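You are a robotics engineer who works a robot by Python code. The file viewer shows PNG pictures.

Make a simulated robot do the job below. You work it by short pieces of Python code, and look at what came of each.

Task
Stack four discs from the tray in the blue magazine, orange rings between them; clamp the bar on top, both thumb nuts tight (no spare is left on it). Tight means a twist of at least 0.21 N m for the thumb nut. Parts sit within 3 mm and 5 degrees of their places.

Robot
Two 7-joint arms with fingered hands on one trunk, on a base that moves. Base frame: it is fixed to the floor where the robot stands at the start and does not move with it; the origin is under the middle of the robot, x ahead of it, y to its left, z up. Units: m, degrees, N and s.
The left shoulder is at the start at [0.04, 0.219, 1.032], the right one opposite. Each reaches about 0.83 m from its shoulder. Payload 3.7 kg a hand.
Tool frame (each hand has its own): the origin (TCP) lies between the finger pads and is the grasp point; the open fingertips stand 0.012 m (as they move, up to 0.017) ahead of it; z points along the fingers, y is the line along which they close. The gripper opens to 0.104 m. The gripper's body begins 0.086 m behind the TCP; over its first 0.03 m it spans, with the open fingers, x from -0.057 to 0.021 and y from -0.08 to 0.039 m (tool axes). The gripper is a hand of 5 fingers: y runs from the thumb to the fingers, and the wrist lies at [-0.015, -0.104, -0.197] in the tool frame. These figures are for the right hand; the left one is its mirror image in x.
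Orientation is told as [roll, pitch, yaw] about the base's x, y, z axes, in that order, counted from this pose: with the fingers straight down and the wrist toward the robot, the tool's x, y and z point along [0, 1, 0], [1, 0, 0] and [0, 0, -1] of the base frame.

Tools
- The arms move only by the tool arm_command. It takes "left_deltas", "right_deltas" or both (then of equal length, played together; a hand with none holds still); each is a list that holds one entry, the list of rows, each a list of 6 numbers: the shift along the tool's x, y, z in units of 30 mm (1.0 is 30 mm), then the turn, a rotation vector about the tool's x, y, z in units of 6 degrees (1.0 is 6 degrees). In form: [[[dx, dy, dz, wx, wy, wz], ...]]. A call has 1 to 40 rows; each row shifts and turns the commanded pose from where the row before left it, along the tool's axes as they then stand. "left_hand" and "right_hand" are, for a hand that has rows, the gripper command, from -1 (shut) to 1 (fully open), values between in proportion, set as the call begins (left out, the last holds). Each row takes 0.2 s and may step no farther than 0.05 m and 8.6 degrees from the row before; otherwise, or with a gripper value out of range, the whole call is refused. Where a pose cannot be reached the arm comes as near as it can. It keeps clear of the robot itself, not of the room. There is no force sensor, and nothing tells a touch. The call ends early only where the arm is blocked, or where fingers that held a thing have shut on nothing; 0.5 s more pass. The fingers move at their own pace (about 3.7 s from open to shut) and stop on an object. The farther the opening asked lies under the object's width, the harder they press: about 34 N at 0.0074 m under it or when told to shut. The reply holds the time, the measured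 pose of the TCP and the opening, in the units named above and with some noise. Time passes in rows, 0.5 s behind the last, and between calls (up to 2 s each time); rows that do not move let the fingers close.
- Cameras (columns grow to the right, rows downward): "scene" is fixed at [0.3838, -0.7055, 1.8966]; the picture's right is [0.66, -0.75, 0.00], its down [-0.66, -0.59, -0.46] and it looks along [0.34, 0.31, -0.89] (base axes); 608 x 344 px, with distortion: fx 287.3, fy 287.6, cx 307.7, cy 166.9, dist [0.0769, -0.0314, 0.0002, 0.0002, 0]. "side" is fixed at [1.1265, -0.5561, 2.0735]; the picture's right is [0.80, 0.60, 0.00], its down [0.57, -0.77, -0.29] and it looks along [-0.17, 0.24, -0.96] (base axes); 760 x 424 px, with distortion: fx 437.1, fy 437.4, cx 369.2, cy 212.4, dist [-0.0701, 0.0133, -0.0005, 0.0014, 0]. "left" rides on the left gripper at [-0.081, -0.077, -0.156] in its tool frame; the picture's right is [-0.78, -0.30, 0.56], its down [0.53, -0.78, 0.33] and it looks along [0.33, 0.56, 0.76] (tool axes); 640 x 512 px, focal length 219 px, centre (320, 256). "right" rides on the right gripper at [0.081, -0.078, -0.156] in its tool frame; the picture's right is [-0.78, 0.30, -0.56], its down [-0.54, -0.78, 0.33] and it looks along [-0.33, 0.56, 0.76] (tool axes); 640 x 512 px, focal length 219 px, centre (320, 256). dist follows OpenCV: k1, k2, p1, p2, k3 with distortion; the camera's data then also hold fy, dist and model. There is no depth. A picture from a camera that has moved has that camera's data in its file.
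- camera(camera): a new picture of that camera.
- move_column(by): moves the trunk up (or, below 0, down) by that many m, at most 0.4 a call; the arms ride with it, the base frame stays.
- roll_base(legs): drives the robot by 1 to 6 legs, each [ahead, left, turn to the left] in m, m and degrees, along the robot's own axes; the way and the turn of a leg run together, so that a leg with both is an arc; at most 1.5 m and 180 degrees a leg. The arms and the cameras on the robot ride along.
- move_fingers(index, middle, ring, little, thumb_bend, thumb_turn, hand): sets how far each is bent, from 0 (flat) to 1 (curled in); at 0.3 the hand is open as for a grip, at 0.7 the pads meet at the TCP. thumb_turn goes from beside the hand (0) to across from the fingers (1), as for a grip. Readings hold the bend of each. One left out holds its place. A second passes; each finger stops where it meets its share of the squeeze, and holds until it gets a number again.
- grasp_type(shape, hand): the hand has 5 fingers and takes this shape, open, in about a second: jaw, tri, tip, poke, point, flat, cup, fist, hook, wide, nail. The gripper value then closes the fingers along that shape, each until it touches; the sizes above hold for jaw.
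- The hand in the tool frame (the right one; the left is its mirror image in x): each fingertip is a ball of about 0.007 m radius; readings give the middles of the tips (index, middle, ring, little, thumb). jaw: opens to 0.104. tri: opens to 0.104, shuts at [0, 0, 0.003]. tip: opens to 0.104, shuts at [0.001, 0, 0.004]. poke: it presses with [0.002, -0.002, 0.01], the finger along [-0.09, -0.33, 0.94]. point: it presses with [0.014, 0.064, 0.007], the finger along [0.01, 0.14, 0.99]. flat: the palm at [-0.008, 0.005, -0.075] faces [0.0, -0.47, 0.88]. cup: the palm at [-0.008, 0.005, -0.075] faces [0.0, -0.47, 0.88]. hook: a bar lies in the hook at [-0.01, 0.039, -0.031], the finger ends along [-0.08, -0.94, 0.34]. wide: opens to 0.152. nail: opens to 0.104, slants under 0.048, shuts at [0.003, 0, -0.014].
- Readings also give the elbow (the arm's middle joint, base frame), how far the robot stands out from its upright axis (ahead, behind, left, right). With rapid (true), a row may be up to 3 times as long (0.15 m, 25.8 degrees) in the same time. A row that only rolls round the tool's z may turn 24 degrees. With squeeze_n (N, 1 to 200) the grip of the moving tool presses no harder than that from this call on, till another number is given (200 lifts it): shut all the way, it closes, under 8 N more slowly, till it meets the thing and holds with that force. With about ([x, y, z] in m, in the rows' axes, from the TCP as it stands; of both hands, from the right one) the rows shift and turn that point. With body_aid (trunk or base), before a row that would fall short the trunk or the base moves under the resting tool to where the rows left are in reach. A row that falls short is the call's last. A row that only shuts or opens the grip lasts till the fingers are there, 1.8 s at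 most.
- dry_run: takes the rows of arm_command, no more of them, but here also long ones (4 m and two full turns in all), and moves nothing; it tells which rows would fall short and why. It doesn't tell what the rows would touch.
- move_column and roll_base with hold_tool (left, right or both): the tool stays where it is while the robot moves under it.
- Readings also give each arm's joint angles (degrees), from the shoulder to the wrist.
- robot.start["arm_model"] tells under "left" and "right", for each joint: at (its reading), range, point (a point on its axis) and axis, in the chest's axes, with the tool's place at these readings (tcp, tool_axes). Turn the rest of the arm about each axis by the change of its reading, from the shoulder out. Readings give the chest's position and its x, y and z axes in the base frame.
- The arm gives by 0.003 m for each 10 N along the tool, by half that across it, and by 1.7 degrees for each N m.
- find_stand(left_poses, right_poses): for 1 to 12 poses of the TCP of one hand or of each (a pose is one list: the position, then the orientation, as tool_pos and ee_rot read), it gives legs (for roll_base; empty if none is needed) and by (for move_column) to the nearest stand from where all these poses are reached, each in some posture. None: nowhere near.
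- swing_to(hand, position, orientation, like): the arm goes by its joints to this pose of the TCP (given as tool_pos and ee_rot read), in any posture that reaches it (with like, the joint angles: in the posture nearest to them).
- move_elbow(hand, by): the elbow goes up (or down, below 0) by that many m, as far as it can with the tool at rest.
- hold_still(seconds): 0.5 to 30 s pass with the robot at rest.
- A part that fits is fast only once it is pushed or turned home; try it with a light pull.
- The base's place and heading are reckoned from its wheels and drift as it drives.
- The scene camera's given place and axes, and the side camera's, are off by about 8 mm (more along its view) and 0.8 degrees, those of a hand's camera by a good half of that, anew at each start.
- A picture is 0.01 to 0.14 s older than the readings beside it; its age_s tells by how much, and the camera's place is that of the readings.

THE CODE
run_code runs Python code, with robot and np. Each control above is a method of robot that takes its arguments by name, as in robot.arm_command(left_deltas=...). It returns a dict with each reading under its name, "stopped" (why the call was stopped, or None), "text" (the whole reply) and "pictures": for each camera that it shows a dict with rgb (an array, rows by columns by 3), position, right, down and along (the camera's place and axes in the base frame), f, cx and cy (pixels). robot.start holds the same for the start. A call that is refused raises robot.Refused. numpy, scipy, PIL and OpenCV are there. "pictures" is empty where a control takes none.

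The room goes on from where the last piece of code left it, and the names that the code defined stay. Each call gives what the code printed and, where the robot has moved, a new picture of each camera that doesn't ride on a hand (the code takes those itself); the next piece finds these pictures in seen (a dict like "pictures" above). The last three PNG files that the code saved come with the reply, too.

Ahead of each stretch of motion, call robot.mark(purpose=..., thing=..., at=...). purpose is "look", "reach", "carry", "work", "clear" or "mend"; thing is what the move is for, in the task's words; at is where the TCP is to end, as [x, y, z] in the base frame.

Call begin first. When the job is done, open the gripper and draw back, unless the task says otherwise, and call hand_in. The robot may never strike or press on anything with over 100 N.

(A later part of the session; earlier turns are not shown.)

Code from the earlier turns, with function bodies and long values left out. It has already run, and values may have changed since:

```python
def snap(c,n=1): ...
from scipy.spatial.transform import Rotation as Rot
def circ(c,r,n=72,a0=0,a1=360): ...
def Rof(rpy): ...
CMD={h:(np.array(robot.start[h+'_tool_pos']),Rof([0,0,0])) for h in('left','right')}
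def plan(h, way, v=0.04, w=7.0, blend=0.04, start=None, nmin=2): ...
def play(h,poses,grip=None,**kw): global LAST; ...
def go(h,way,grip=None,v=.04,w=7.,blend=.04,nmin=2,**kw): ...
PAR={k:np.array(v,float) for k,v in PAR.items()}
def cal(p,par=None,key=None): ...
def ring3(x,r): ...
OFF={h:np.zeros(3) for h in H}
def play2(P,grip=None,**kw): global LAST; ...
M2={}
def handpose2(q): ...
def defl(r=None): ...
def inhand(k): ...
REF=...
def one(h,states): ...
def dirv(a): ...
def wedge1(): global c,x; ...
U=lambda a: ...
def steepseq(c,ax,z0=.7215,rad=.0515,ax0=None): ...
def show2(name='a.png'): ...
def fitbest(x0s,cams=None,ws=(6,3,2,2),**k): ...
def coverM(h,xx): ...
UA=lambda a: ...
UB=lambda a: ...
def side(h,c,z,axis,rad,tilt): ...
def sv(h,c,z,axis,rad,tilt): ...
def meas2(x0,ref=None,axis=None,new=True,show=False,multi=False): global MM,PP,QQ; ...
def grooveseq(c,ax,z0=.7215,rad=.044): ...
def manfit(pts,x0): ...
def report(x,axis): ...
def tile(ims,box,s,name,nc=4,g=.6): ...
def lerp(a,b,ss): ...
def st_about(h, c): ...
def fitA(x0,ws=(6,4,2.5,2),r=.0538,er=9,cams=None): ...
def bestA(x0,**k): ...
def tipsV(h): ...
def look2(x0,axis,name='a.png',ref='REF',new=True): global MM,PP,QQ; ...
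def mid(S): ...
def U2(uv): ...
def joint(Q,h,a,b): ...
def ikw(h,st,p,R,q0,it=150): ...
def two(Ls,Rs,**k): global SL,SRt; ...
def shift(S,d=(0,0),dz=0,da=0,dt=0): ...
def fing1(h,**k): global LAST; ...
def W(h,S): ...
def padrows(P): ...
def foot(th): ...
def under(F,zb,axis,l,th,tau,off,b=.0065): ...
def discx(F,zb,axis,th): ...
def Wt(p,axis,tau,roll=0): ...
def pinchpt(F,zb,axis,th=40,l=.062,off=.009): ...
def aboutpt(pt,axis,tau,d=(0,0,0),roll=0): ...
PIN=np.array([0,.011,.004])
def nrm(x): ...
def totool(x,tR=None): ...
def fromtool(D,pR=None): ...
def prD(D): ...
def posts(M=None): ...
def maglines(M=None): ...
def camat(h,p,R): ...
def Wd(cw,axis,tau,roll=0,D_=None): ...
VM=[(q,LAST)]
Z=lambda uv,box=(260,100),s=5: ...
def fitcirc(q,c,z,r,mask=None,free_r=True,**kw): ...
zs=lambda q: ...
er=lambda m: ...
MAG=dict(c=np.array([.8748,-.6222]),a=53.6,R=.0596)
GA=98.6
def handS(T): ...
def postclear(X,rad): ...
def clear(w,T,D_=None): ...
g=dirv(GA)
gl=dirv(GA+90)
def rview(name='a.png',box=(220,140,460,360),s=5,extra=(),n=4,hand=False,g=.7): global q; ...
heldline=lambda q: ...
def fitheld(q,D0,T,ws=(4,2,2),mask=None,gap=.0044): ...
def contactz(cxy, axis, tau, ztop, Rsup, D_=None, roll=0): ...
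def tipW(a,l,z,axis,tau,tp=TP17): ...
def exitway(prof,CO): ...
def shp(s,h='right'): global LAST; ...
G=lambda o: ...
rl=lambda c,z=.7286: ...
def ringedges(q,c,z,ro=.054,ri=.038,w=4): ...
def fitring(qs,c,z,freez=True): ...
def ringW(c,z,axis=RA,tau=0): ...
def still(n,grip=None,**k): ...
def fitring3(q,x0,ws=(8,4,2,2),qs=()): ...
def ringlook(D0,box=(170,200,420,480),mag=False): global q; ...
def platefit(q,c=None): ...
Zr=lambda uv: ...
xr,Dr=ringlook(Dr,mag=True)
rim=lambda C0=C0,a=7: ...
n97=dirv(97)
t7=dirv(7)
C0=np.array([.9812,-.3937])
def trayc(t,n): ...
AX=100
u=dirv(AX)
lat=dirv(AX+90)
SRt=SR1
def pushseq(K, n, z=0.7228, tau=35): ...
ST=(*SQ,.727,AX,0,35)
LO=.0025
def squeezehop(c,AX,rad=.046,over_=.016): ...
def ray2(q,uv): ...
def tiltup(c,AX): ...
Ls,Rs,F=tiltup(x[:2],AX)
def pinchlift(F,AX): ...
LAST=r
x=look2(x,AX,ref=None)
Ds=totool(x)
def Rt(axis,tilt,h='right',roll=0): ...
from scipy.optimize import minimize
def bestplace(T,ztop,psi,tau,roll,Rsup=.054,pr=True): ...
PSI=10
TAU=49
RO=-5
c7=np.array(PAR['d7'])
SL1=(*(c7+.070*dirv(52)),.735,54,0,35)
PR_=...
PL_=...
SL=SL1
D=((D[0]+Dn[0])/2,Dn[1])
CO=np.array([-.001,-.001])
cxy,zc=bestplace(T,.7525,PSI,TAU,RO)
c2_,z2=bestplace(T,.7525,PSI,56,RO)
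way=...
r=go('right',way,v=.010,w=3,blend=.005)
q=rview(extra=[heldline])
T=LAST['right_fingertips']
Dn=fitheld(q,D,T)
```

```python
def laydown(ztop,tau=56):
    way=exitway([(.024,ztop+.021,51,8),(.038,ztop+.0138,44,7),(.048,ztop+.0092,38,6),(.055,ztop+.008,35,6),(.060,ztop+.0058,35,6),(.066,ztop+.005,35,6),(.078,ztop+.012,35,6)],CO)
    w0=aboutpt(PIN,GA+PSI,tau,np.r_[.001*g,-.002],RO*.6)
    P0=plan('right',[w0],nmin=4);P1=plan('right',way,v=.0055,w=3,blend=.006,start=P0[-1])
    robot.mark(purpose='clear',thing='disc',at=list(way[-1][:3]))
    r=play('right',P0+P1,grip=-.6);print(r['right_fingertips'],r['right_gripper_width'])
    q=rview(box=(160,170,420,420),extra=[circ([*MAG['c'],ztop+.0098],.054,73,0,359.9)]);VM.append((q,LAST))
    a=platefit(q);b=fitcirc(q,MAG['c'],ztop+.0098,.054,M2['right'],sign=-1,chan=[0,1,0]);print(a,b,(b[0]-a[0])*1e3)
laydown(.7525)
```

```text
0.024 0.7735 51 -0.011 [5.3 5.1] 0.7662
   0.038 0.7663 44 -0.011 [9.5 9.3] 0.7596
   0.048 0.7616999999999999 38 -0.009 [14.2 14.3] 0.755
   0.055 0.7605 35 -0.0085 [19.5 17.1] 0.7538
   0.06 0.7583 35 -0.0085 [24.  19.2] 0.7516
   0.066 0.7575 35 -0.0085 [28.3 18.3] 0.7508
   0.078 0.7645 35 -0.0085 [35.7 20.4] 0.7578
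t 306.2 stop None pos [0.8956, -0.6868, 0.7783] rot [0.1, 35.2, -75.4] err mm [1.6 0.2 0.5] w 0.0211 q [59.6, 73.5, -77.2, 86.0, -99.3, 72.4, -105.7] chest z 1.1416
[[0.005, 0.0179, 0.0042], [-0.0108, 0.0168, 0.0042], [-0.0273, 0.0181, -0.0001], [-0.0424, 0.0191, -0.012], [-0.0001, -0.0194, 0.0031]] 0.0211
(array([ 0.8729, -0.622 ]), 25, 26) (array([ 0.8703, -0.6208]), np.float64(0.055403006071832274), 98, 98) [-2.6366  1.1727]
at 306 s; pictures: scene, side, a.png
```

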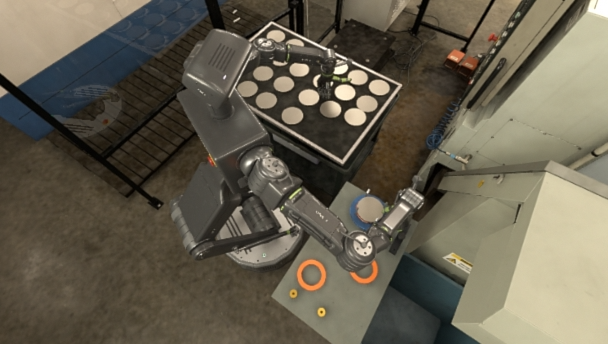

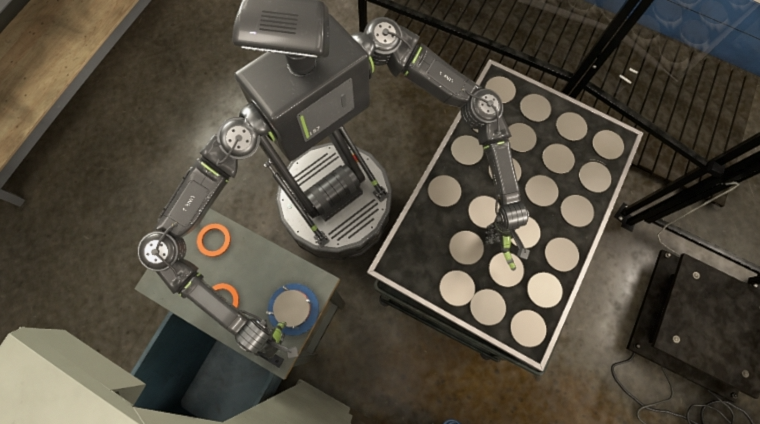

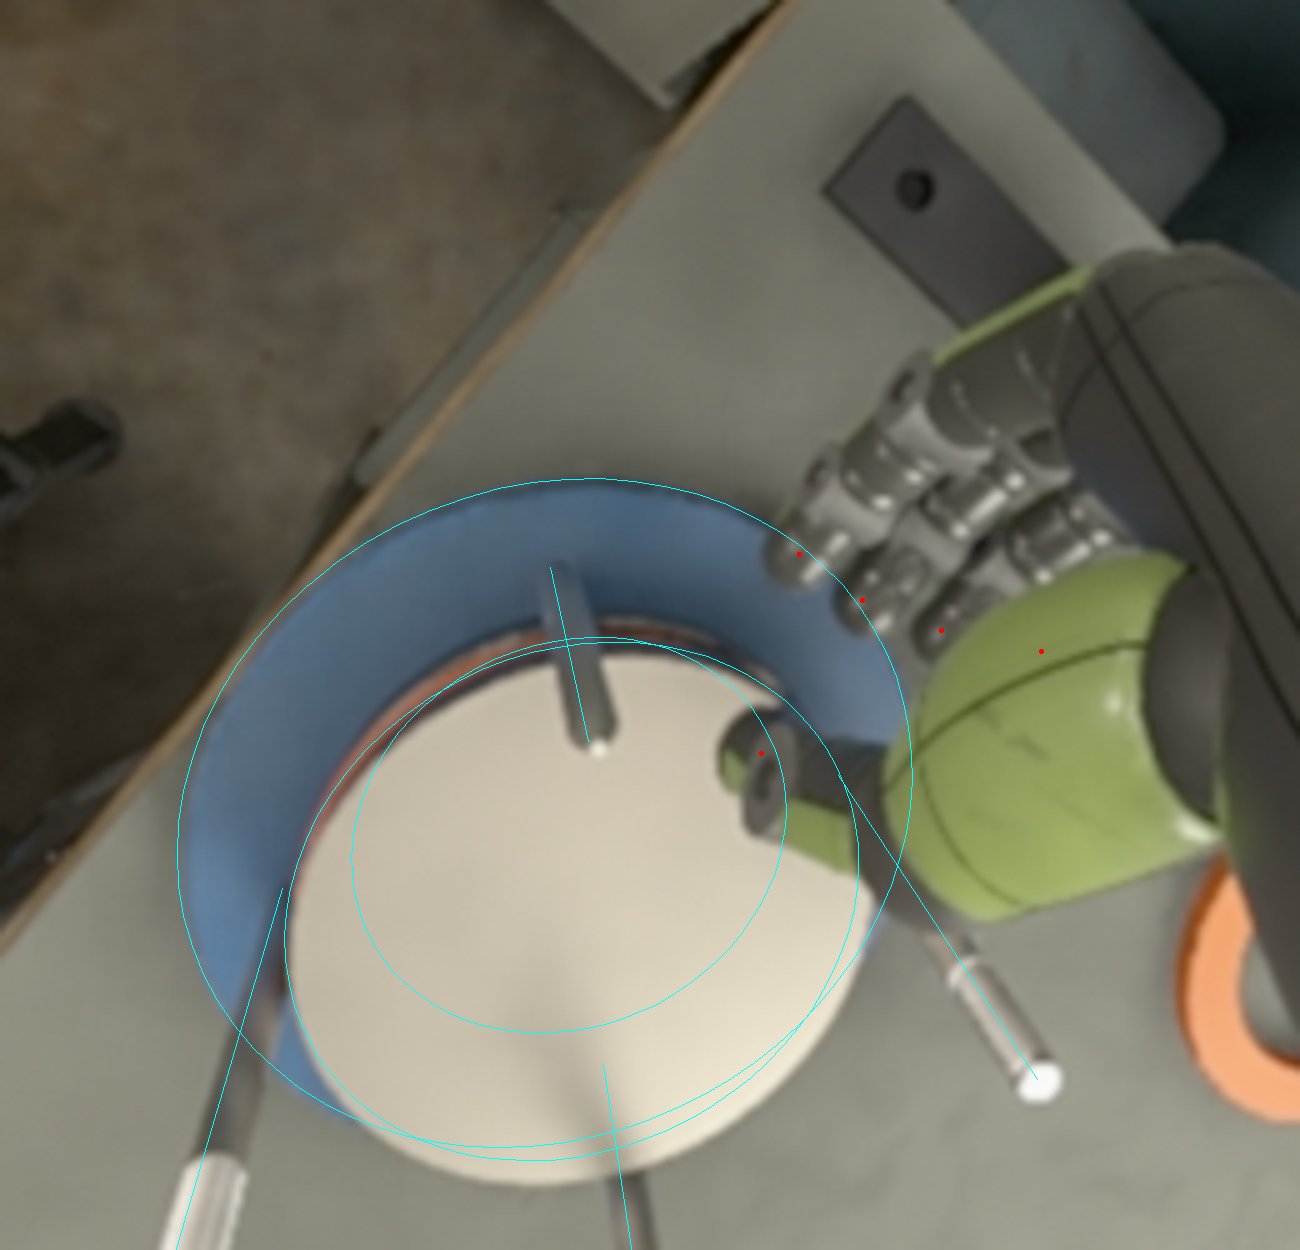

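```python
def fetchring(cr,via,RA=30):
    robot.mark(purpose='reach',thing='orange ring',at=list(ringW(cr,.7122,RA)[:3]))
    p=CMD['right'][0]
    r=go('right',[Wt([.897,-.715,p[2]+.03],103,32),Wt([.87,-.725,.85],92,24),Wt([.81,-.72,.86],77,17)],v=.04,blend=.04)
    r=shp('nail')
    P=plan('right',[Wt(via,RA+10,3),ringW(cr,.76,RA),ringW(cr,.7122,RA)],v=.020,w=5,blend=.04,nmin=15)
    r=play('right',P,grip=G(.028));print(r['right_fingertips'],r['right_gripper_width'])
    q=cal(snap('right',2));a=fitring([q],cr,.7283,False);print(a);assert np.linalg.norm(a[0][:2]-cr)<.003
    r=still(1,-1,squeeze_n=5);print(r['right_fingertips'])
    robot.mark(purpose='carry',thing='orange ring',at=list(ringW(MAG['c'],.76)[:3]))
    r=go('right',[ringW(cr,.7445,RA)],v=.008);print(r['right_fingertips'])
    return ringlook(Dr)
xr,Dr=fetchring(np.array([.6796,-.7396]),[.67,-.755,.815])
```

```text
t 308.2 stop None pos [0.8112, -0.7194, 0.8612] rot [-0.2, 16.9, -103.3] err mm [0.7 0.9 1.2] w 0.0211 q [62.2, 92.2, -74.4, 112.3, -112.7, 85.5, -67.8] chest z 1.1397
309.1 None [[0.001, 0.0585, 0.0024], [-0.0085, -0.0033, -0.0447], [-0.0258, -0.0092, -0.0515], [-0.037, -0.0083, -0.0574], [0.0002, -0.0596, 0.002]] 0.0967
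t 313.1 stop None pos [0.6393, -0.7602, 0.713] rot [-0.1, -0.1, -150.1] err mm [-0.2  1.4  0.8] w 0.0277 q [43.7, 90.0, -91.3, 102.2, -119.0, 78.3, -18.5] chest z 1.1397
[[0.0019, 0.0207, -0.014], [-0.0091, -0.0025, -0.0475], [-0.0245, -0.0066, -0.055], [-0.0355, -0.0072, -0.0621], [0.0022, -0.022, -0.0154]] 0.0277
(array([ 0.6801, -0.7388,  0.7283,  0.0541,  0.0381]), 245, 248)
t 314.6 stop None pos [0.6396, -0.7602, 0.7131] rot [-0.1, -0.1, -150.1] err mm [0.1 1.4 0.9] w 0.0104 q [43.7, 90.0, -91.2, 102.1, -119.0, 78.3, -18.5] chest z 1.1397
[[0.0045, 0.0116, -0.0146], [-0.0088, -0.003, -0.0514], [-0.0244, -0.0066, -0.0588], [-0.0365, -0.0074, -0.0658], [0.0027, -0.0156, -0.0144]]
t 316.4 stop None pos [0.6398, -0.7601, 0.7455] rot [-0.1, -0.1, -150.1] err mm [0.3 1.5 1. ] w 0.0097 q [45.3, 94.1, -88.6, 106.3, -117.7, 82.0, -20.4] chest z 1.1397
[[0.0045, 0.0116, -0.0146], [-0.009, -0.0022, -0.058], [-0.0248, -0.0046, -0.0639], [-0.0366, -0.0054, -0.069], [0.0025, -0.0147, -0.0137]]
ring [ 0.6845 -0.7417  0.7451 -1.0553 18.7295] 147 182
in hand [  4.4 -47.    1.5] [  8.3 -16.7]
at 316 s; pictures: scene, side, a.png
```

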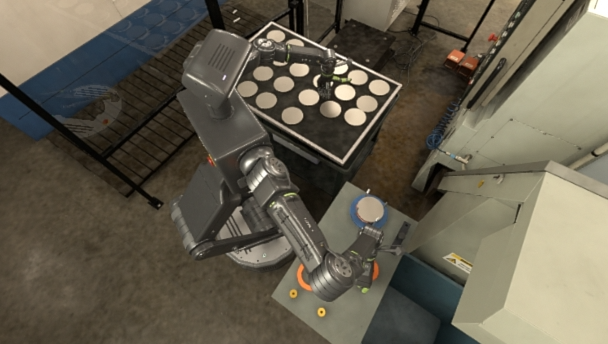

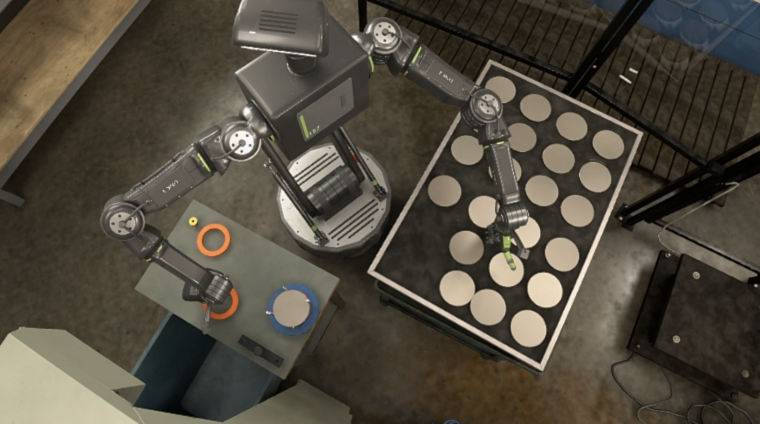

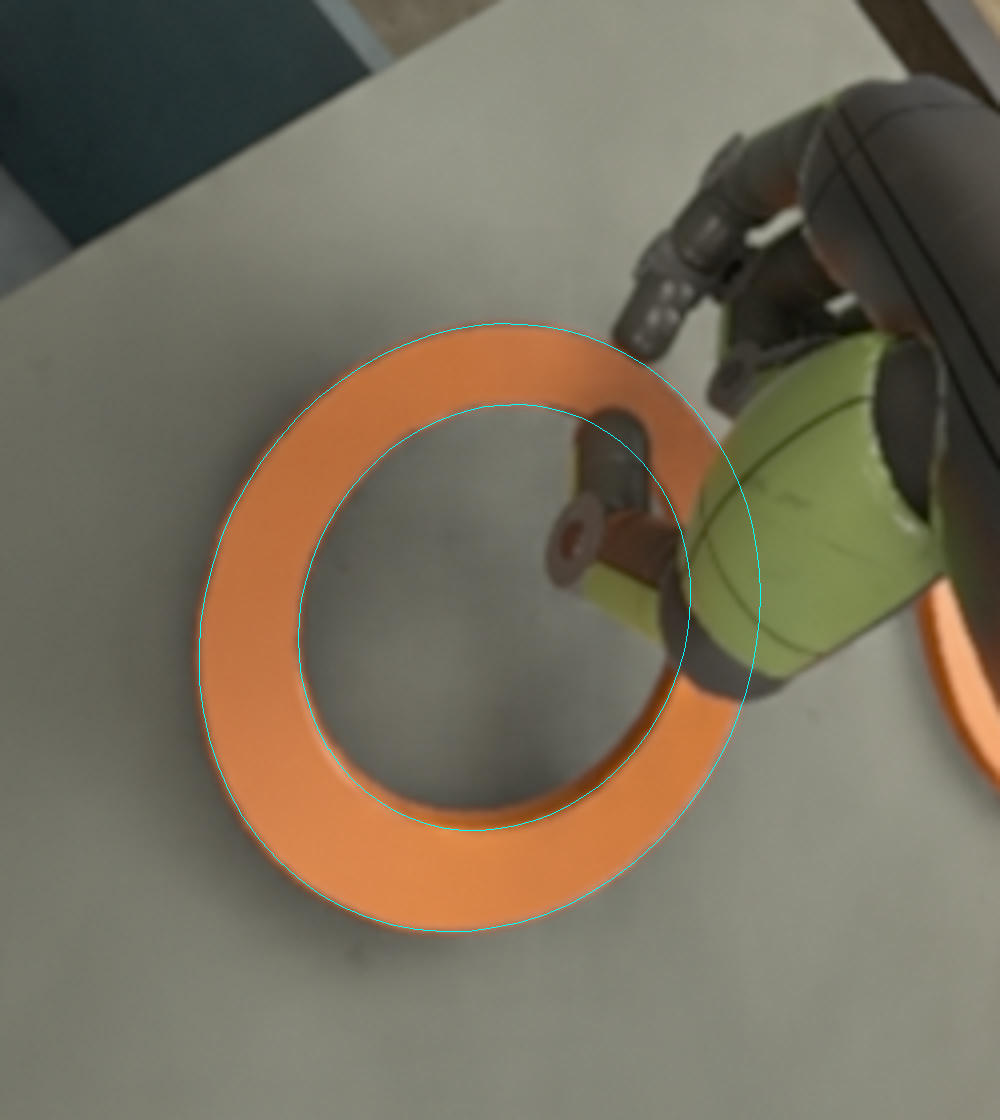

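```python
p=CMD['right'][0]-OFF['right']
r=go('right',[Wt(p+[.003,.002,.022],29,8)],v=.008,w=3);print(r['right_fingertips'])
xr,Dr=ringlook(Dr)
```

```text
t 317.9 stop None pos [0.6433, -0.7572, 0.768] rot [-0.1, 7.8, -151.3] err mm [0.8 2.4 1.5] w 0.0093 q [54.0, 100.9, -93.3, 109.2, -112.9, 76.9, -25.5] chest z 1.14
[[0.003, 0.0109, -0.0135], [-0.009, -0.0022, -0.058], [-0.0248, -0.0046, -0.0639], [-0.0366, -0.0054, -0.069], [0.0025, -0.0147, -0.0137]]
ring [ 0.6858 -0.739   0.7722  5.1652 11.6951] 140 175
in hand [  3.6 -47.    2.1] [ 10.1 -15.5]
at 318 s; pictures: scene, side, a.png
```

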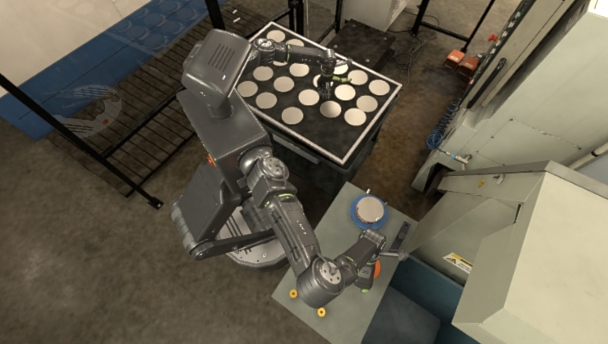

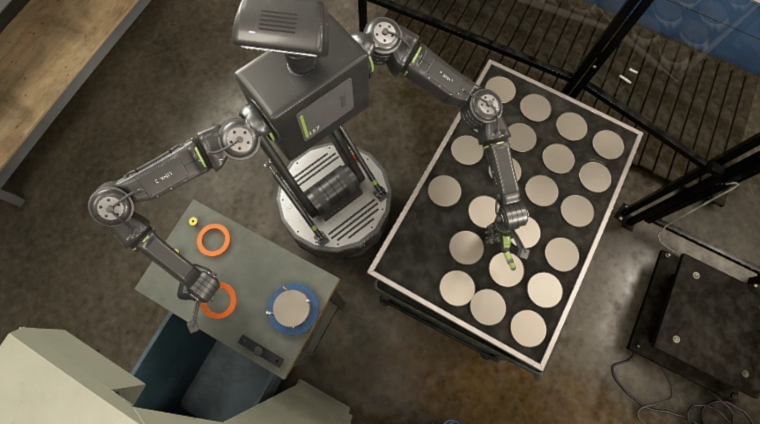

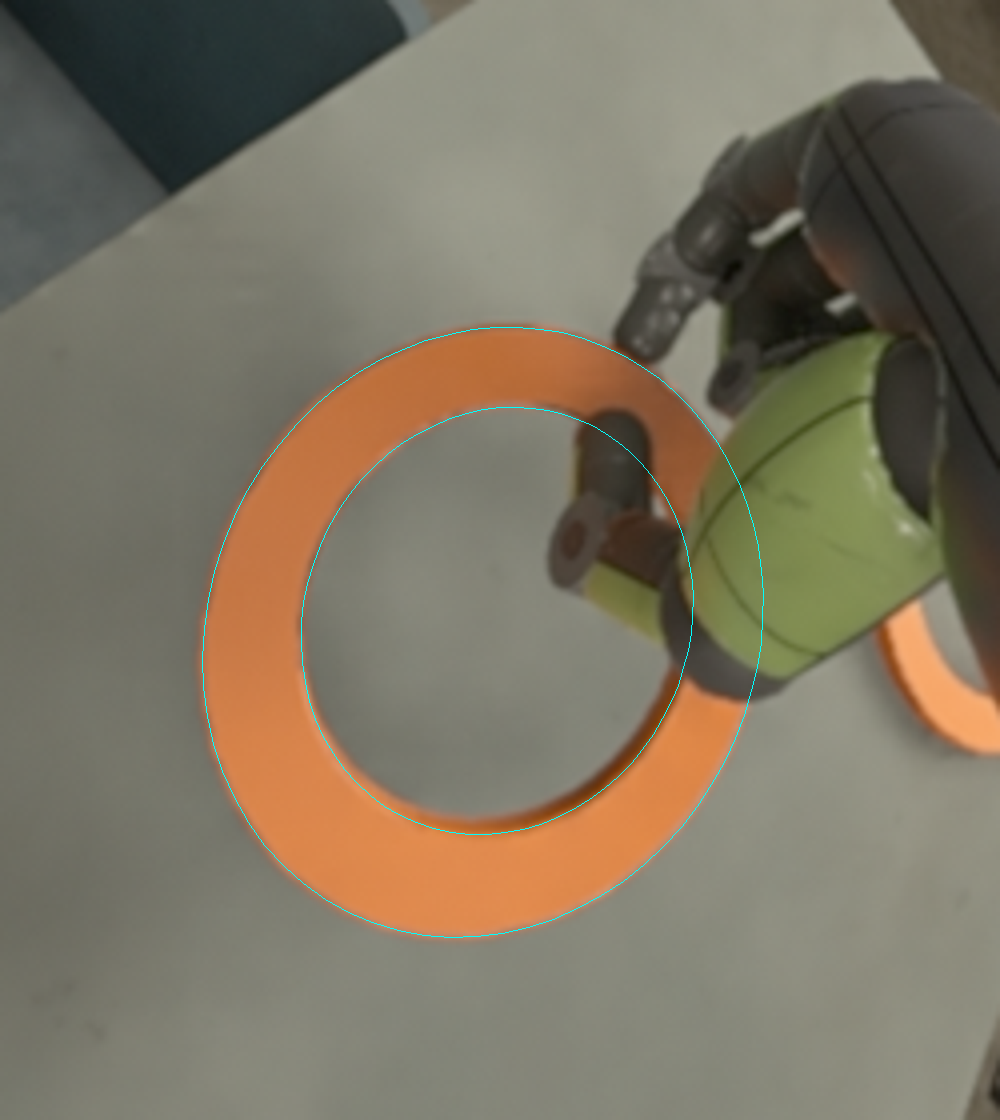

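```python
cm=np.array([.8731,-.6224]);RAM=25.5
r=go('right',[Wd([.74,-.70,.845],27,13,0,Dr),Wd([.82,-.65,.868],26,15,0,Dr),Wd(np.r_[cm,.857],RAM,15,0,Dr)],v=.03,blend=.05);print(r['right_fingertips'])
xr,Dr=ringlook(Dr,mag=True);VM.append((q,LAST));print(platefit(q),handpose2(q)[0]-(CMD['right'][0]-OFF['right']))
```

```text
t 320.3 stop None pos [0.8326, -0.6394, 0.8482] rot [0.0, 15.1, -154.5] err mm [ 2.1 -0.2  1.4] w 0.009 q [63.3, 77.2, -74.2, 113.5, -100.9, 104.7, -4.1] chest z 1.1411
[[0.003, 0.0109, -0.0135], [-0.009, -0.0022, -0.058], [-0.0248, -0.0046, -0.0639], [-0.0366, -0.0054, -0.069], [0.0015, -0.0147, -0.0154]]
ring [ 0.874  -0.6232  0.8614 12.4482  0.9935] 106 155
in hand [  3.3 -46.9  -1.2] [ 11.6 -10.4]
(array([ 0.8745, -0.624 ]), 84, 84) [ 0.002  -0.0008  0.0012]
at 320 s; pictures: scene, side, a.png
```

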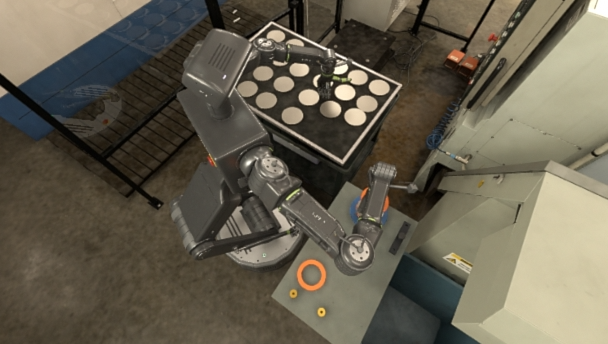

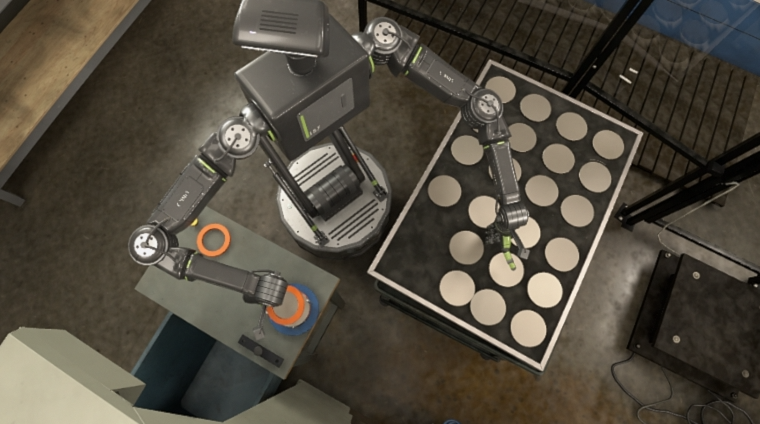

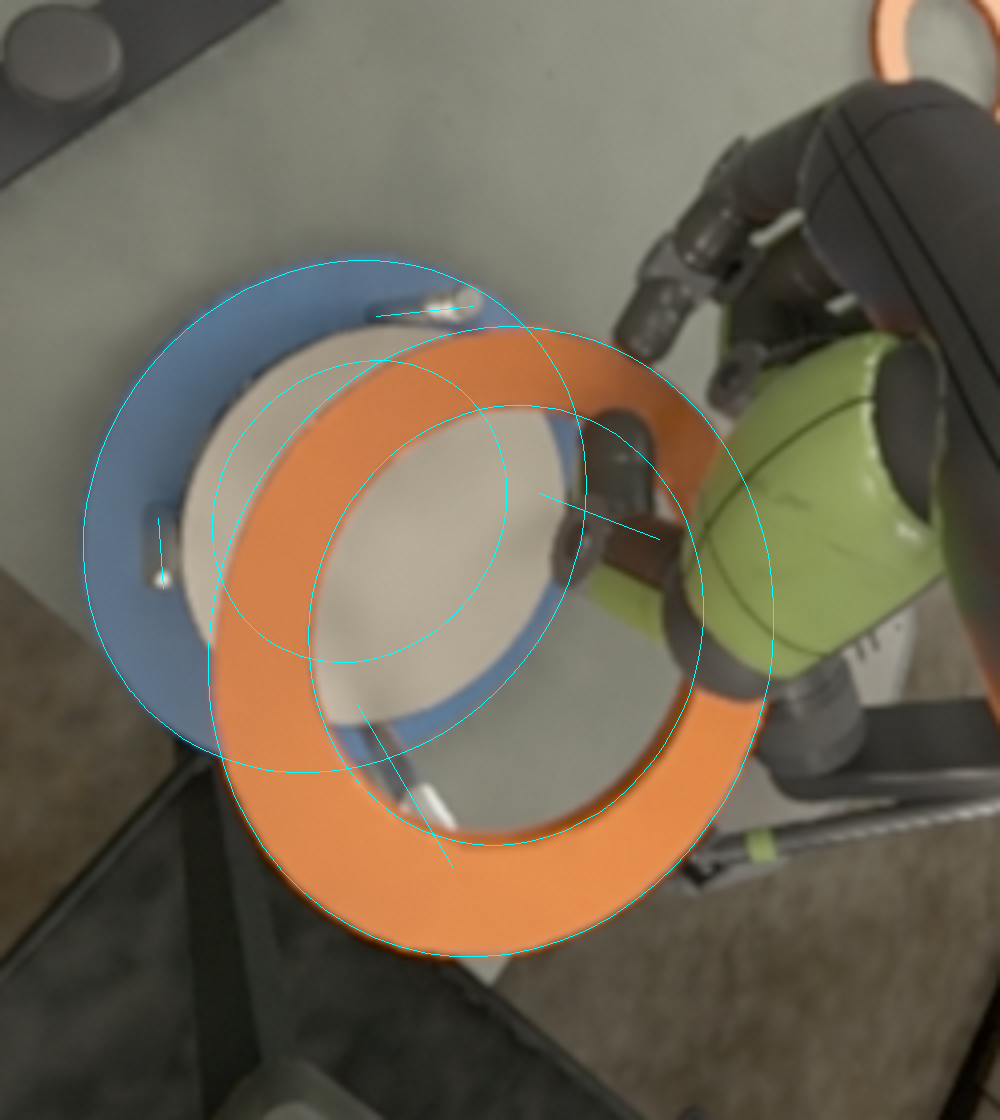

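```python
cm=np.array([.8728,-.6236])
r=go('right',[Wd(np.r_[cm,.85],RAM,12,0,Dr),Wd(np.r_[cm,.80],RAM,12,0,Dr)],v=.009,blend=.004);print(r['right_fingertips'])
xr,Dr=ringlook(Dr,mag=True);print(platefit(q),handpose2(q)[0]-(CMD['right'][0]-OFF['right']))
assert abs(xr[2]-.80)<.005
r=go('right',[Wd(np.r_[cm+[0,.0006],.7735],RAM,11,0,Dr)],v=.008);print(r['right_fingertips'])
xr,Dr=ringlook((Dr[0],np.array([.05,-.19,-.98])),mag=True);VM.append((q,LAST));print(platefit(q),handpose2(q)[0]-(CMD['right'][0]-OFF['right']))
```

```text
t 322.5 stop None pos [0.8305, -0.6399, 0.7905] rot [-0.3, 11.9, -154.5] err mm [-0.2  0.6  1.4] w 0.009 q [60.7, 72.7, -81.0, 107.9, -105.7, 99.6, -3.5] chest z 1.141
[[0.003, 0.0109, -0.0135], [-0.009, -0.0022, -0.058], [-0.0248, -0.0046, -0.0639], [-0.0366, -0.0054, -0.069], [0.0015, -0.0147, -0.0154]]
ring [ 0.8751 -0.6228  0.7996 10.751   5.8   ] 126 173
in hand [  2.3 -47.3   0. ] [ 11.9 -12.3]
(array([ 0.8751, -0.6225]), 55, 55) [ 0.0022 -0.0004  0.0007]
t 324.0 stop None pos [0.831, -0.6415, 0.7658] rot [-0.1, 10.9, -154.5] err mm [ 0.6 -0.3  1.3] w 0.009 q [58.5, 70.5, -82.4, 105.2, -107.8, 97.5, -3.2] chest z 1.141
[[0.0031, 0.0118, -0.0135], [-0.009, -0.0022, -0.058], [-0.0248, -0.0046, -0.0639], [-0.0366, -0.0054, -0.069], [0.0015, -0.0147, -0.0154]]
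ring [ 0.8724 -0.6236  0.7757  6.1223  2.7757] 145 187
in hand [  2.5 -47.2  -2.6] [  6.6 -10.7]
(array([ 0.873 , -0.6224]), 60, 60) [ 0.0001 -0.0003 -0.0002]
at 324 s; pictures: scene, side, a.png
```

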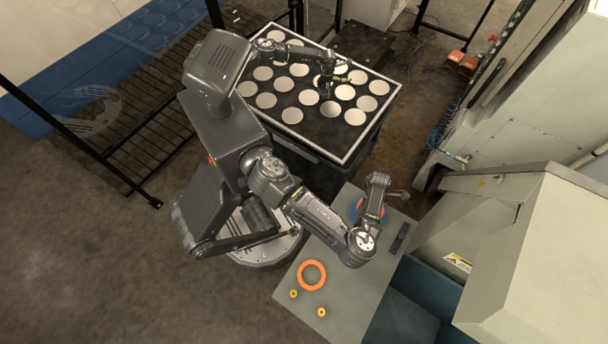

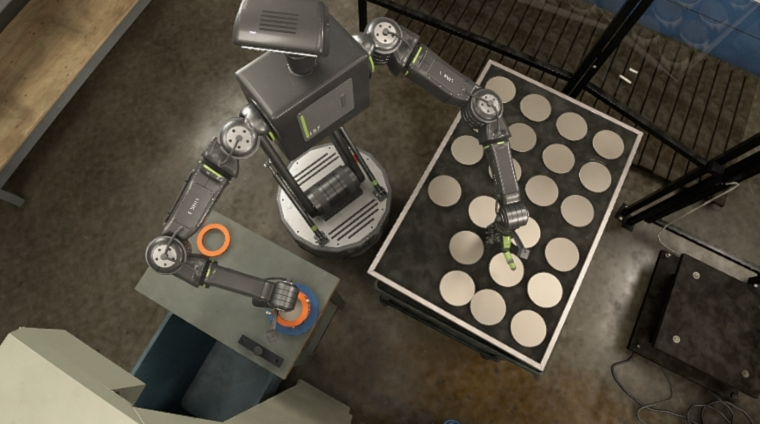

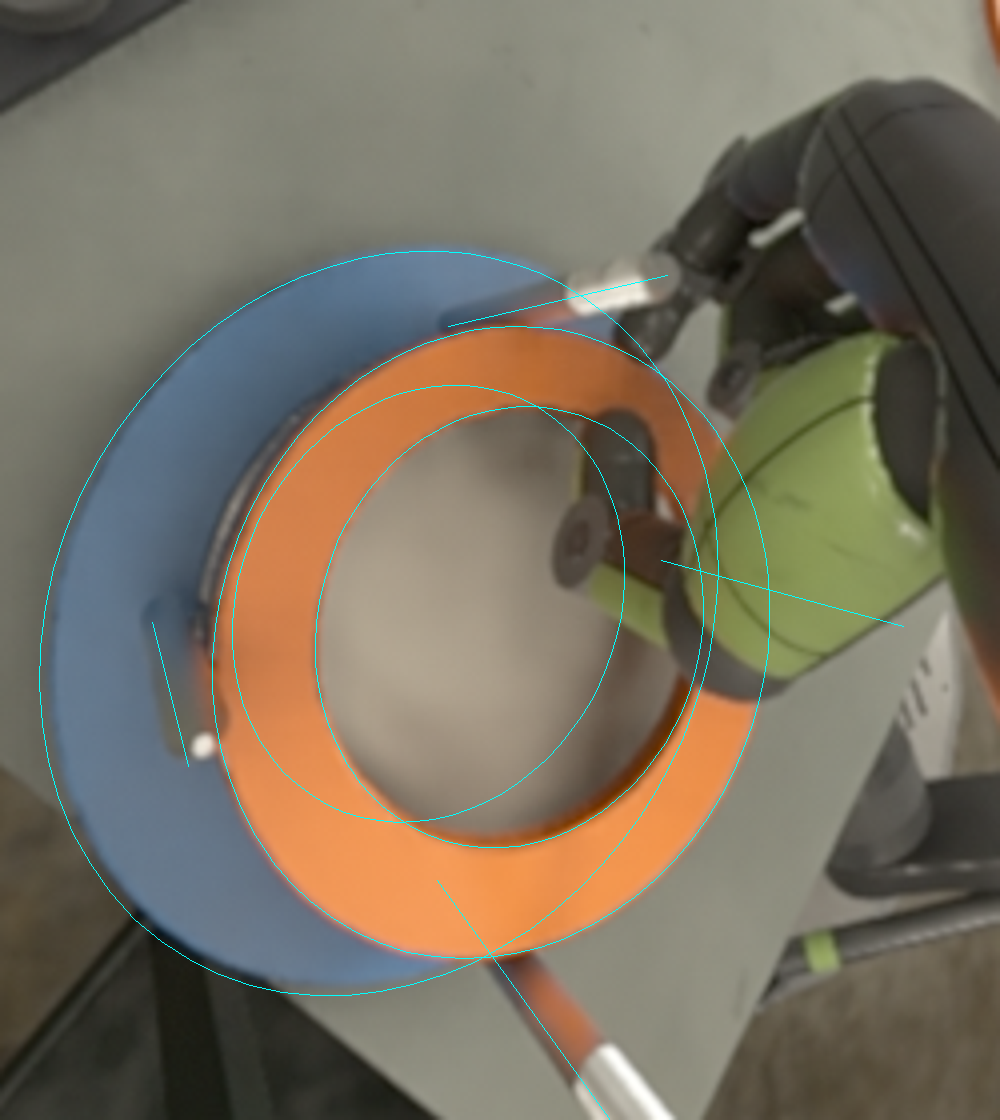

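```python
def ringrelease(dz,ztop,d=(0,0)):
    p0=CMD['right'][0]-OFF['right']+[d[0],d[1],dz]
    if dz:r=go('right',[Wt(p0,RAM,11)],nmin=2)
    wup=Wt(np.r_[p0[:2],.848],RAM,13);robot.mark(purpose='clear',thing='orange ring',at=list(wup[:3]))
    r=play('right',[CMD['right']]*2+plan('right',[wup],v=.022),grip=G(.028),squeeze_n=200);print(r['right_fingertips'])
    q=rview(box=(170,200,420,480),s=4,extra=rl(MAG['c'],ztop),n=6);VM.append((q,LAST));print(platefit(q),fitring([q],MAG['c'],ztop,False))
ringrelease(-.004,.771,(.0003,.0006))
```

```text
t 324.7 stop None pos [0.8306, -0.6393, 0.7604] rot [-0.1, 10.9, -154.5] err mm [-0.1  1.3 -0.1] w 0.009 q [58.0, 70.2, -82.6, 105.0, -108.1, 97.0, -3.0] chest z 1.141
t 327.6 stop None pos [0.8308, -0.6394, 0.8491] rot [-0.2, 12.7, -154.5] err mm [0.1 1.2 1.1] w 0.0279 q [65.2, 75.8, -76.0, 112.4, -100.9, 107.2, -3.6] chest z 1.141
[[0.0015, 0.022, -0.0133], [-0.0084, -0.003, -0.0476], [-0.0248, -0.0071, -0.0549], [-0.0355, -0.0082, -0.0622], [0.0028, -0.022, -0.0151]]
(array([ 0.8729, -0.6232]), 91, 91) (array([ 0.8728, -0.624 ,  0.771 ,  0.0547,  0.0383]), 268, 282)
at 328 s; pictures: scene, side, a.png
```

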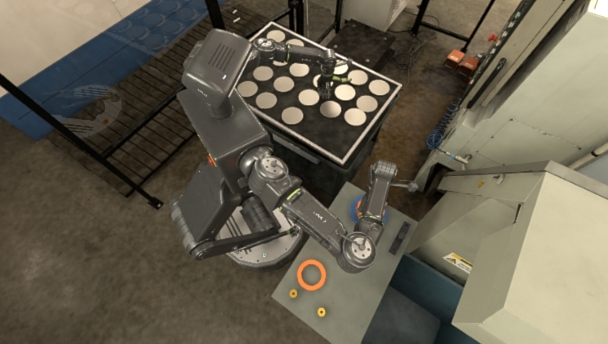

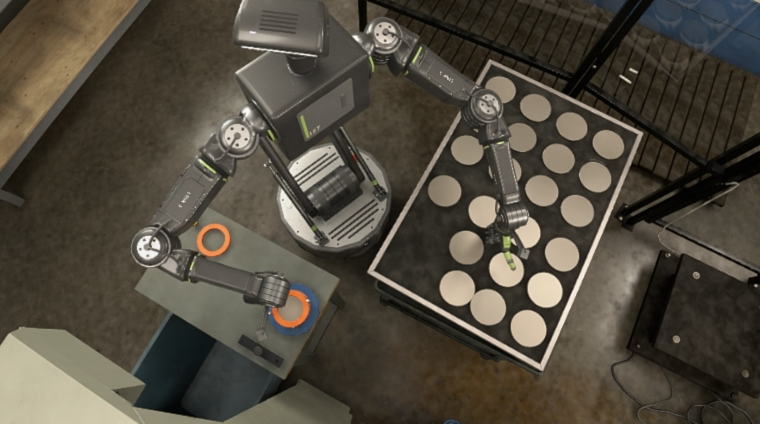

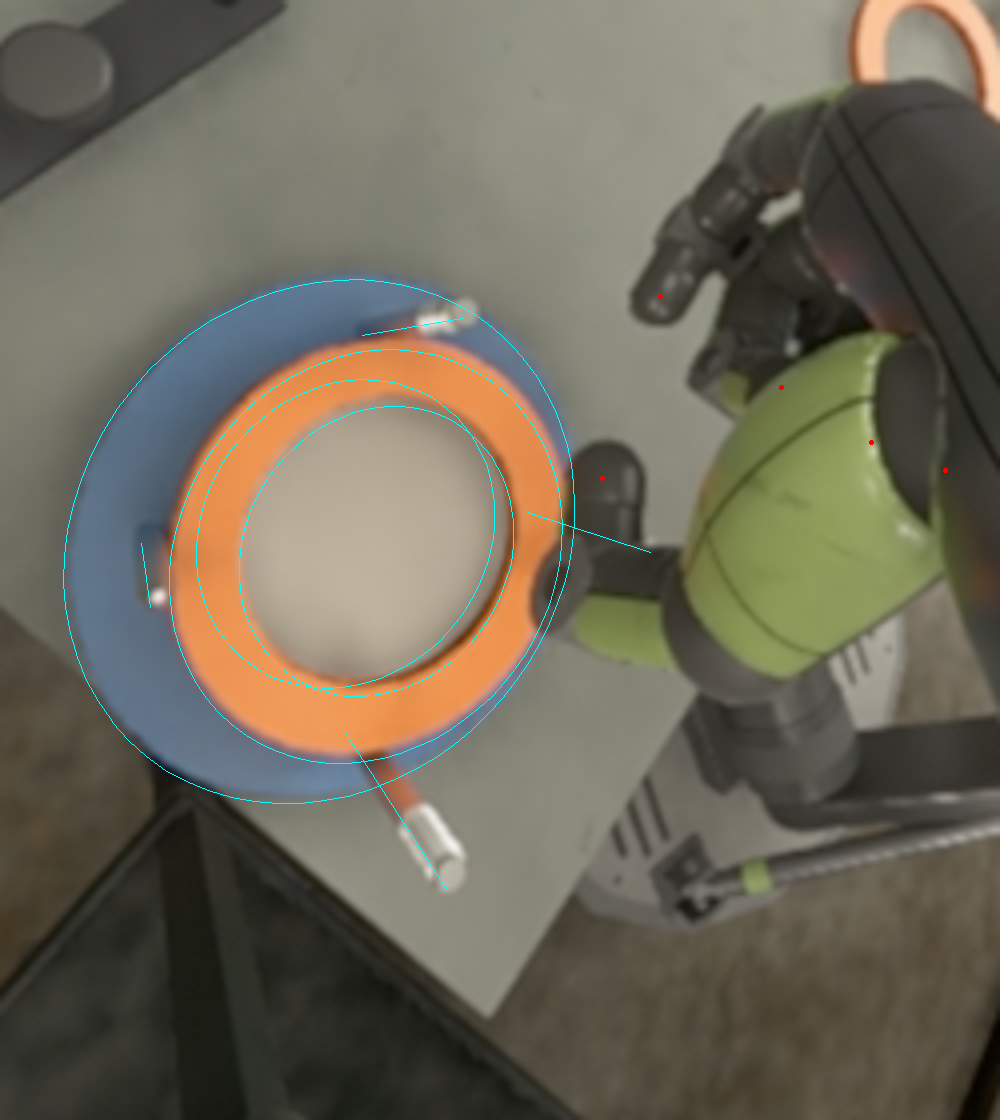

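```python
def leftreset():
    T=np.array(LAST['left_fingertips'])
    for i in range(2):
        if np.abs(T[:3,:2]-[[-.006,.025],[.011,.025],[.027,.0258]]).max()>.0022:T=np.array(fing1('left',index=.565,middle=.565,ring=.565)['left_fingertips'])
def fetchdisc(K,n,SQ):
    global ST,x,SL,SRt
    robot.mark(purpose='reach',thing='disc',at=list(W('left',pushseq(K,n)[0])[:3]))
    shp('jaw');leftreset()
    c=np.array(K[0][:2]);b,a=K[0][2:]
    Ls=[(*(c+.067*dirv(b)),.729,a,0,35),(*(c+.0635*dirv(b)),.7245,a,0,35)]+pushseq(K,n,z=.7235)
    Ls+=[(*(SQ+.0635*u),.7255,AX,0,34)]
    SR1=(*(SQ-.073*u),.730,AX,0,34.5)
    PR_=plan('right',[Wt([.93,-.52,.885],50,22),W('right',(*(SQ-.09*u),.80,90,0,33)),W('right',SR1)],v=.035,w=7,blend=.05,nmin=len(Ls))
    robot.mark(purpose='carry',thing='disc',at=list(W('left',Ls[-1])[:3]))
    r=play2(padrows({'left':one('left',Ls),'right':PR_}),grip={'right':-.346});SL=Ls[-1];SRt=SR1;ST=(*SQ,.727,AX,0,35);defl();print(LAST['left_fingertips'],LAST['right_fingertips'])
    x=look2(np.r_[SQ,.7243,0,0],AX,ref=None);print((x[:2]-C0)@t7,(x[:2]-C0)@n97)
    sdq=cal(snap('side',4))
    for nm,q_,m in[('L',QQ['left'],MM['left']),('R',QQ['right'],MM['right']),('side',sdq,None)]:print(nm,fitcirc(q_,x[:2],.7243,.054,m,sign=-1))
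    print('plate',fitcirc(sdq,MAG['c'],.7326,.078,None,sign=-1,chan=[-1,0,1]))
REF=[n for n in REF if n!='d7']
SQ=trayc(.105,.104)
K=[(*trayc(t*1e-3,n*1e-3),b,a) for t,n,b,a in[(235.9,222.7,51,53),(215,206,43,44),(180,185.5,39,40),(145,165,46,47),(120,143.5,63,64),(108,121,85,86),(105,103,100,100)]]
fetchdisc(K,21,SQ)
```

```text
328.5 None [[0.0058, 0.0573, 0.0033], [-0.0103, 0.0517, 0.0052], [-0.0273, 0.052, 0.0014], [-0.0439, 0.0507, -0.0151], [0.001, -0.0584, 0.0013]] 0.0928
329.8 None left [0.56, 0.56, 0.56, 0.56, 0.36, 0.1] [[-0.0056, 0.0259, 0.0043], [0.0108, 0.025, 0.0041], [0.0268, 0.0258, 0.0002], [0.0426, 0.0277, -0.0133], [-0.1046, -0.0167, -0.0759]]
t 335.6 stop None chest z 1.1412 base [0.604, -0.1509, -14.6]
  left [ 1.0688 -0.23    0.7397] [0.2, 34.0, 100.1] err [ 0.6  4.1 -1. ] q [  65.   21.  -88.   87. -113.   84.    2.] tips [-0.0059  0.0244  0.0041] [0.0113 0.0265 0.0035] w [ 1.0715 -0.2113  0.7226  1.0541 -0.2123  0.722 ]
  right [ 1.0871 -0.3325  0.7484] [0.0, 34.1, -80.2] err [ 1.8 -0.3  1.5] q [  68.   19.  -86.   73. -112.   82.  -59.] tips [0.0066 0.0239 0.0044] [-0.011   0.024   0.0048] w [ 1.0966 -0.3484  0.7314  1.0792 -0.3513  0.731 ]
  give left [ 1.5 -1.1 -1.5] [ 0.19 -0.3   0.15] bend [0.56, 0.56, 0.56]
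  give right [ 0.1 -1.1  3.1] [-0.1   0.41 -0.42] bend [0.57, 0.57, 0.57]
[[-0.0059, 0.0244, 0.0041], [0.0113, 0.0265, 0.0035], [0.0268, 0.0258, 0.0002], [0.0426, 0.0277, -0.0133], [-0.1046, -0.0167, -0.0759]] [[0.0066, 0.0239, 0.0044], [-0.011, 0.024, 0.0048], [-0.0277, 0.0247, -0.0003], [-0.042, 0.027, -0.0115], [0.0001, -0.025, 0.0032]]
disc (array([ 1.0789, -0.2791,  0.7264,  0.278 ,  1.8878]), 192, 214)
tilt along/lat [-0.6  1.8]
  left tip z [0.7224 0.7218 0.725  0.7352 0.8113] r [ 65.8  69.3  75.3  90.8 125.7] lat [ -3.   14.2  29.8  45.8 -99.2] z rel top [-4.6 -5.8 -3.1  6.5 87.3]
  right tip z [0.7322 0.7318 0.7356 0.7436 0.7607] r [69.8 70.7 78.7 92.3 29.7] lat [-4.6 13.  29.8 44.4  2.7] z rel top [ 6.7  5.7  9.  16.6 34.6]
0.11091066782077905 0.10183724592546897
L (array([ 1.0765, -0.2805]), np.float64(0.054148889643007035), 78, 78)
R (array([ 1.0774, -0.2785]), np.float64(0.05487012123471291), 96, 98)
side (array([ 1.077 , -0.2795]), np.float64(0.05471173294391356), 74, 112)
plate (array([ 0.8737, -0.621 ]), np.float64(0.07821695928875651), 96, 117)
at 336 s; pictures: scene, side, a.png
```

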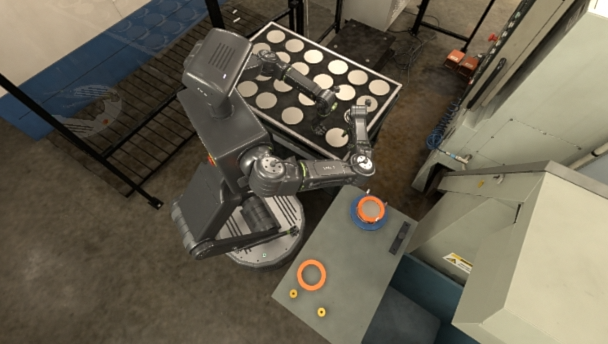

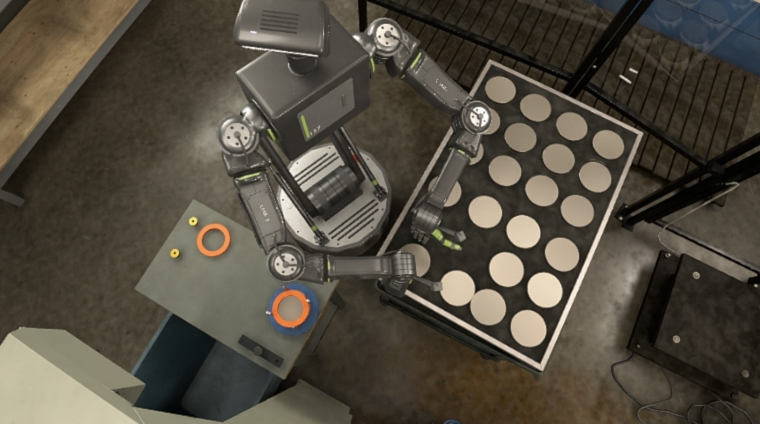

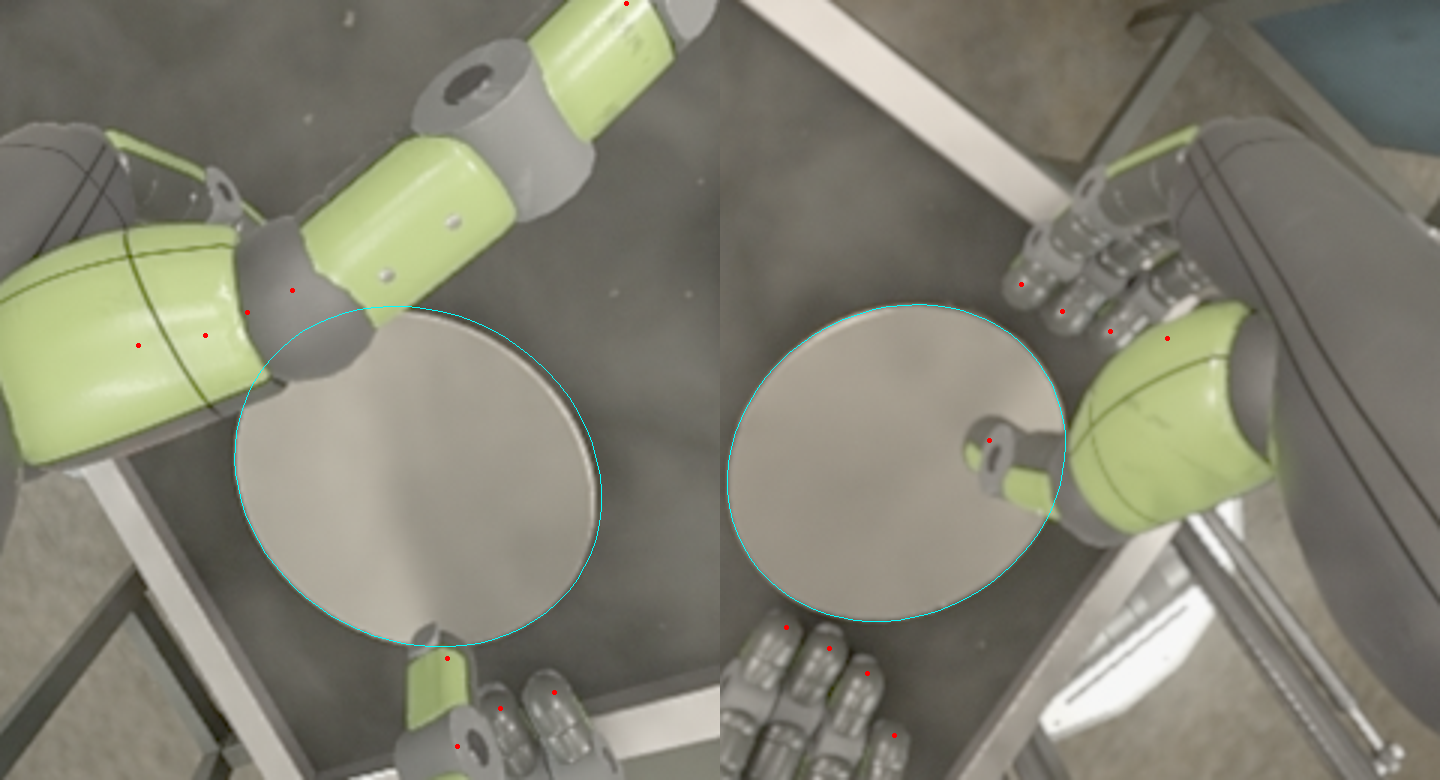

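```python
def hopandtilt(c):
    global x,F
    Ls,Rs,c2=squeezehop(c,AX)
    Ls=[(*(c+(.066-LO)*u),.726,AX,0,34)]+Ls;Rs=[(*(c-.067*u),.7268,AX,0,34)]+Rs
    robot.mark(purpose='work',thing='disc',at=list(W('right',Rs[-1])[:3]))
    r=two(Ls,Rs);print(LAST['left_fingertips'],LAST['right_fingertips'])
    x=look2(discx(c2+.051*u,.7145,AX,5.6),AX,ref=None);n=(x[:2]-C0)@n97;print('n',n)
    assert .028<n<.042 and 3<x[3:]@lat<8 and np.abs(np.array(LAST['right_fingertips'])[:3,1]-.024).max()<.004 and np.abs(np.array(LAST['left_fingertips'])[:2,1]-.025).max()<.005
    Ls,Rs,F=tiltup(x[:2],AX);Rs=[shift(s,-lat*.002*min(1,i/3)) for i,s in enumerate(Rs)]
    robot.mark(purpose='work',thing='disc',at=list(W('right',Rs[-1])[:3]))
    r=two(Ls,Rs);print(LAST['left_fingertips'],LAST['right_fingertips'])
    x=look2(discx(F,.7145,AX,24),AX,ref=None);print(discx(F,.7145,AX,24))
hopandtilt(np.array([1.077,-.2795]))
```

```text
t 339.5 stop None chest z 1.1412 base [0.604, -0.1509, -14.6]
  left [ 1.0849 -0.2988  0.7373] [-0.1, 34.7, 99.9] err [ 0.4  5.5 -1.2] q [  66.    8.  -88.   70. -112.   83.   -2.] tips [-0.0032  0.0251  0.0022] [0.0093 0.0218 0.0064] w [ 1.0847 -0.2792  0.7212  1.0733 -0.2863  0.7196]
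  right [ 1.1011 -0.3901  0.7489] [-0.1, 35.0, -80.2] err [ 1.6 -0.   2.9] q [  68.   23.  -85.   67. -109.   80.  -69.] tips [0.0065 0.0232 0.0039] [-0.0101  0.0171  0.0016] w [ 1.1104 -0.4055  0.7324  1.0934 -0.4047  0.7378]
[[-0.0032, 0.0251, 0.0022], [0.0093, 0.0218, 0.0064], [0.0268, 0.0258, 0.0002], [0.0426, 0.0277, -0.0133], [-0.1046, -0.0167, -0.0759]] [[0.0065, 0.0232, 0.0039], [-0.0101, 0.0171, 0.0016], [-0.0277, 0.0247, -0.0003], [-0.042, 0.027, -0.0115], [0.0001, -0.025, 0.0032]]
disc (array([ 1.0897, -0.3441,  0.7299, -4.2491,  0.8419]), 201, 207)
tilt along/lat [4.  1.6]
  left tip z [0.7216 0.72   0.7228 0.7328 0.8097] r [ 64.2  59.1  69.5  83.8 125.4] lat [  -7.     5.4   23.    39.  -105.9] z rel top [-3.7 -6.  -3.2  7.  87.6]
  right tip z [0.7316 0.737  0.7342 0.7421 0.7599] r [64.4 61.  72.2 86.2 26.9] lat [-8.8  7.9 25.4 39.9 -1.7] z rel top [-2.6  2.6 -1.2  5.7 28.2]
n 0.0360070246511597
Traceback (most recent call last):
  File "code203", line 14, in <module>
    hopandtilt(np.array([1.077,-.2795]))
    ~~~~~~~~~~^^^^^^^^^^^^^^^^^^^^^^^^^^
  File "code203", line 9, in hopandtilt
    assert .028<n<.042 and 3<x[3:]@lat<8 and np.abs(np.array(LAST['right_fingertips'])[:3,1]-.024).max()<.004 and np.abs(np.array(LAST['left_fingertips'])[:2,1]-.025).max()<.005
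           ^^^^^^^^^^^^^^^^^^^^^^^^^^^^^^^^^^^^^^^^^^^^^^^^^^^^^^^^^^^^^^^^^^^^^^^^^^^^^^^^^^^^^^^^^^^^^^^^^^^^^^^^^^^^^^^^^^^^^^^^^^^^^^^^^^^^^^^^^^^^^^^^^^^^^^^^^^^^^^^^^^^^^^
AssertionError
at 339 s; pictures: scene, side, a.png
```

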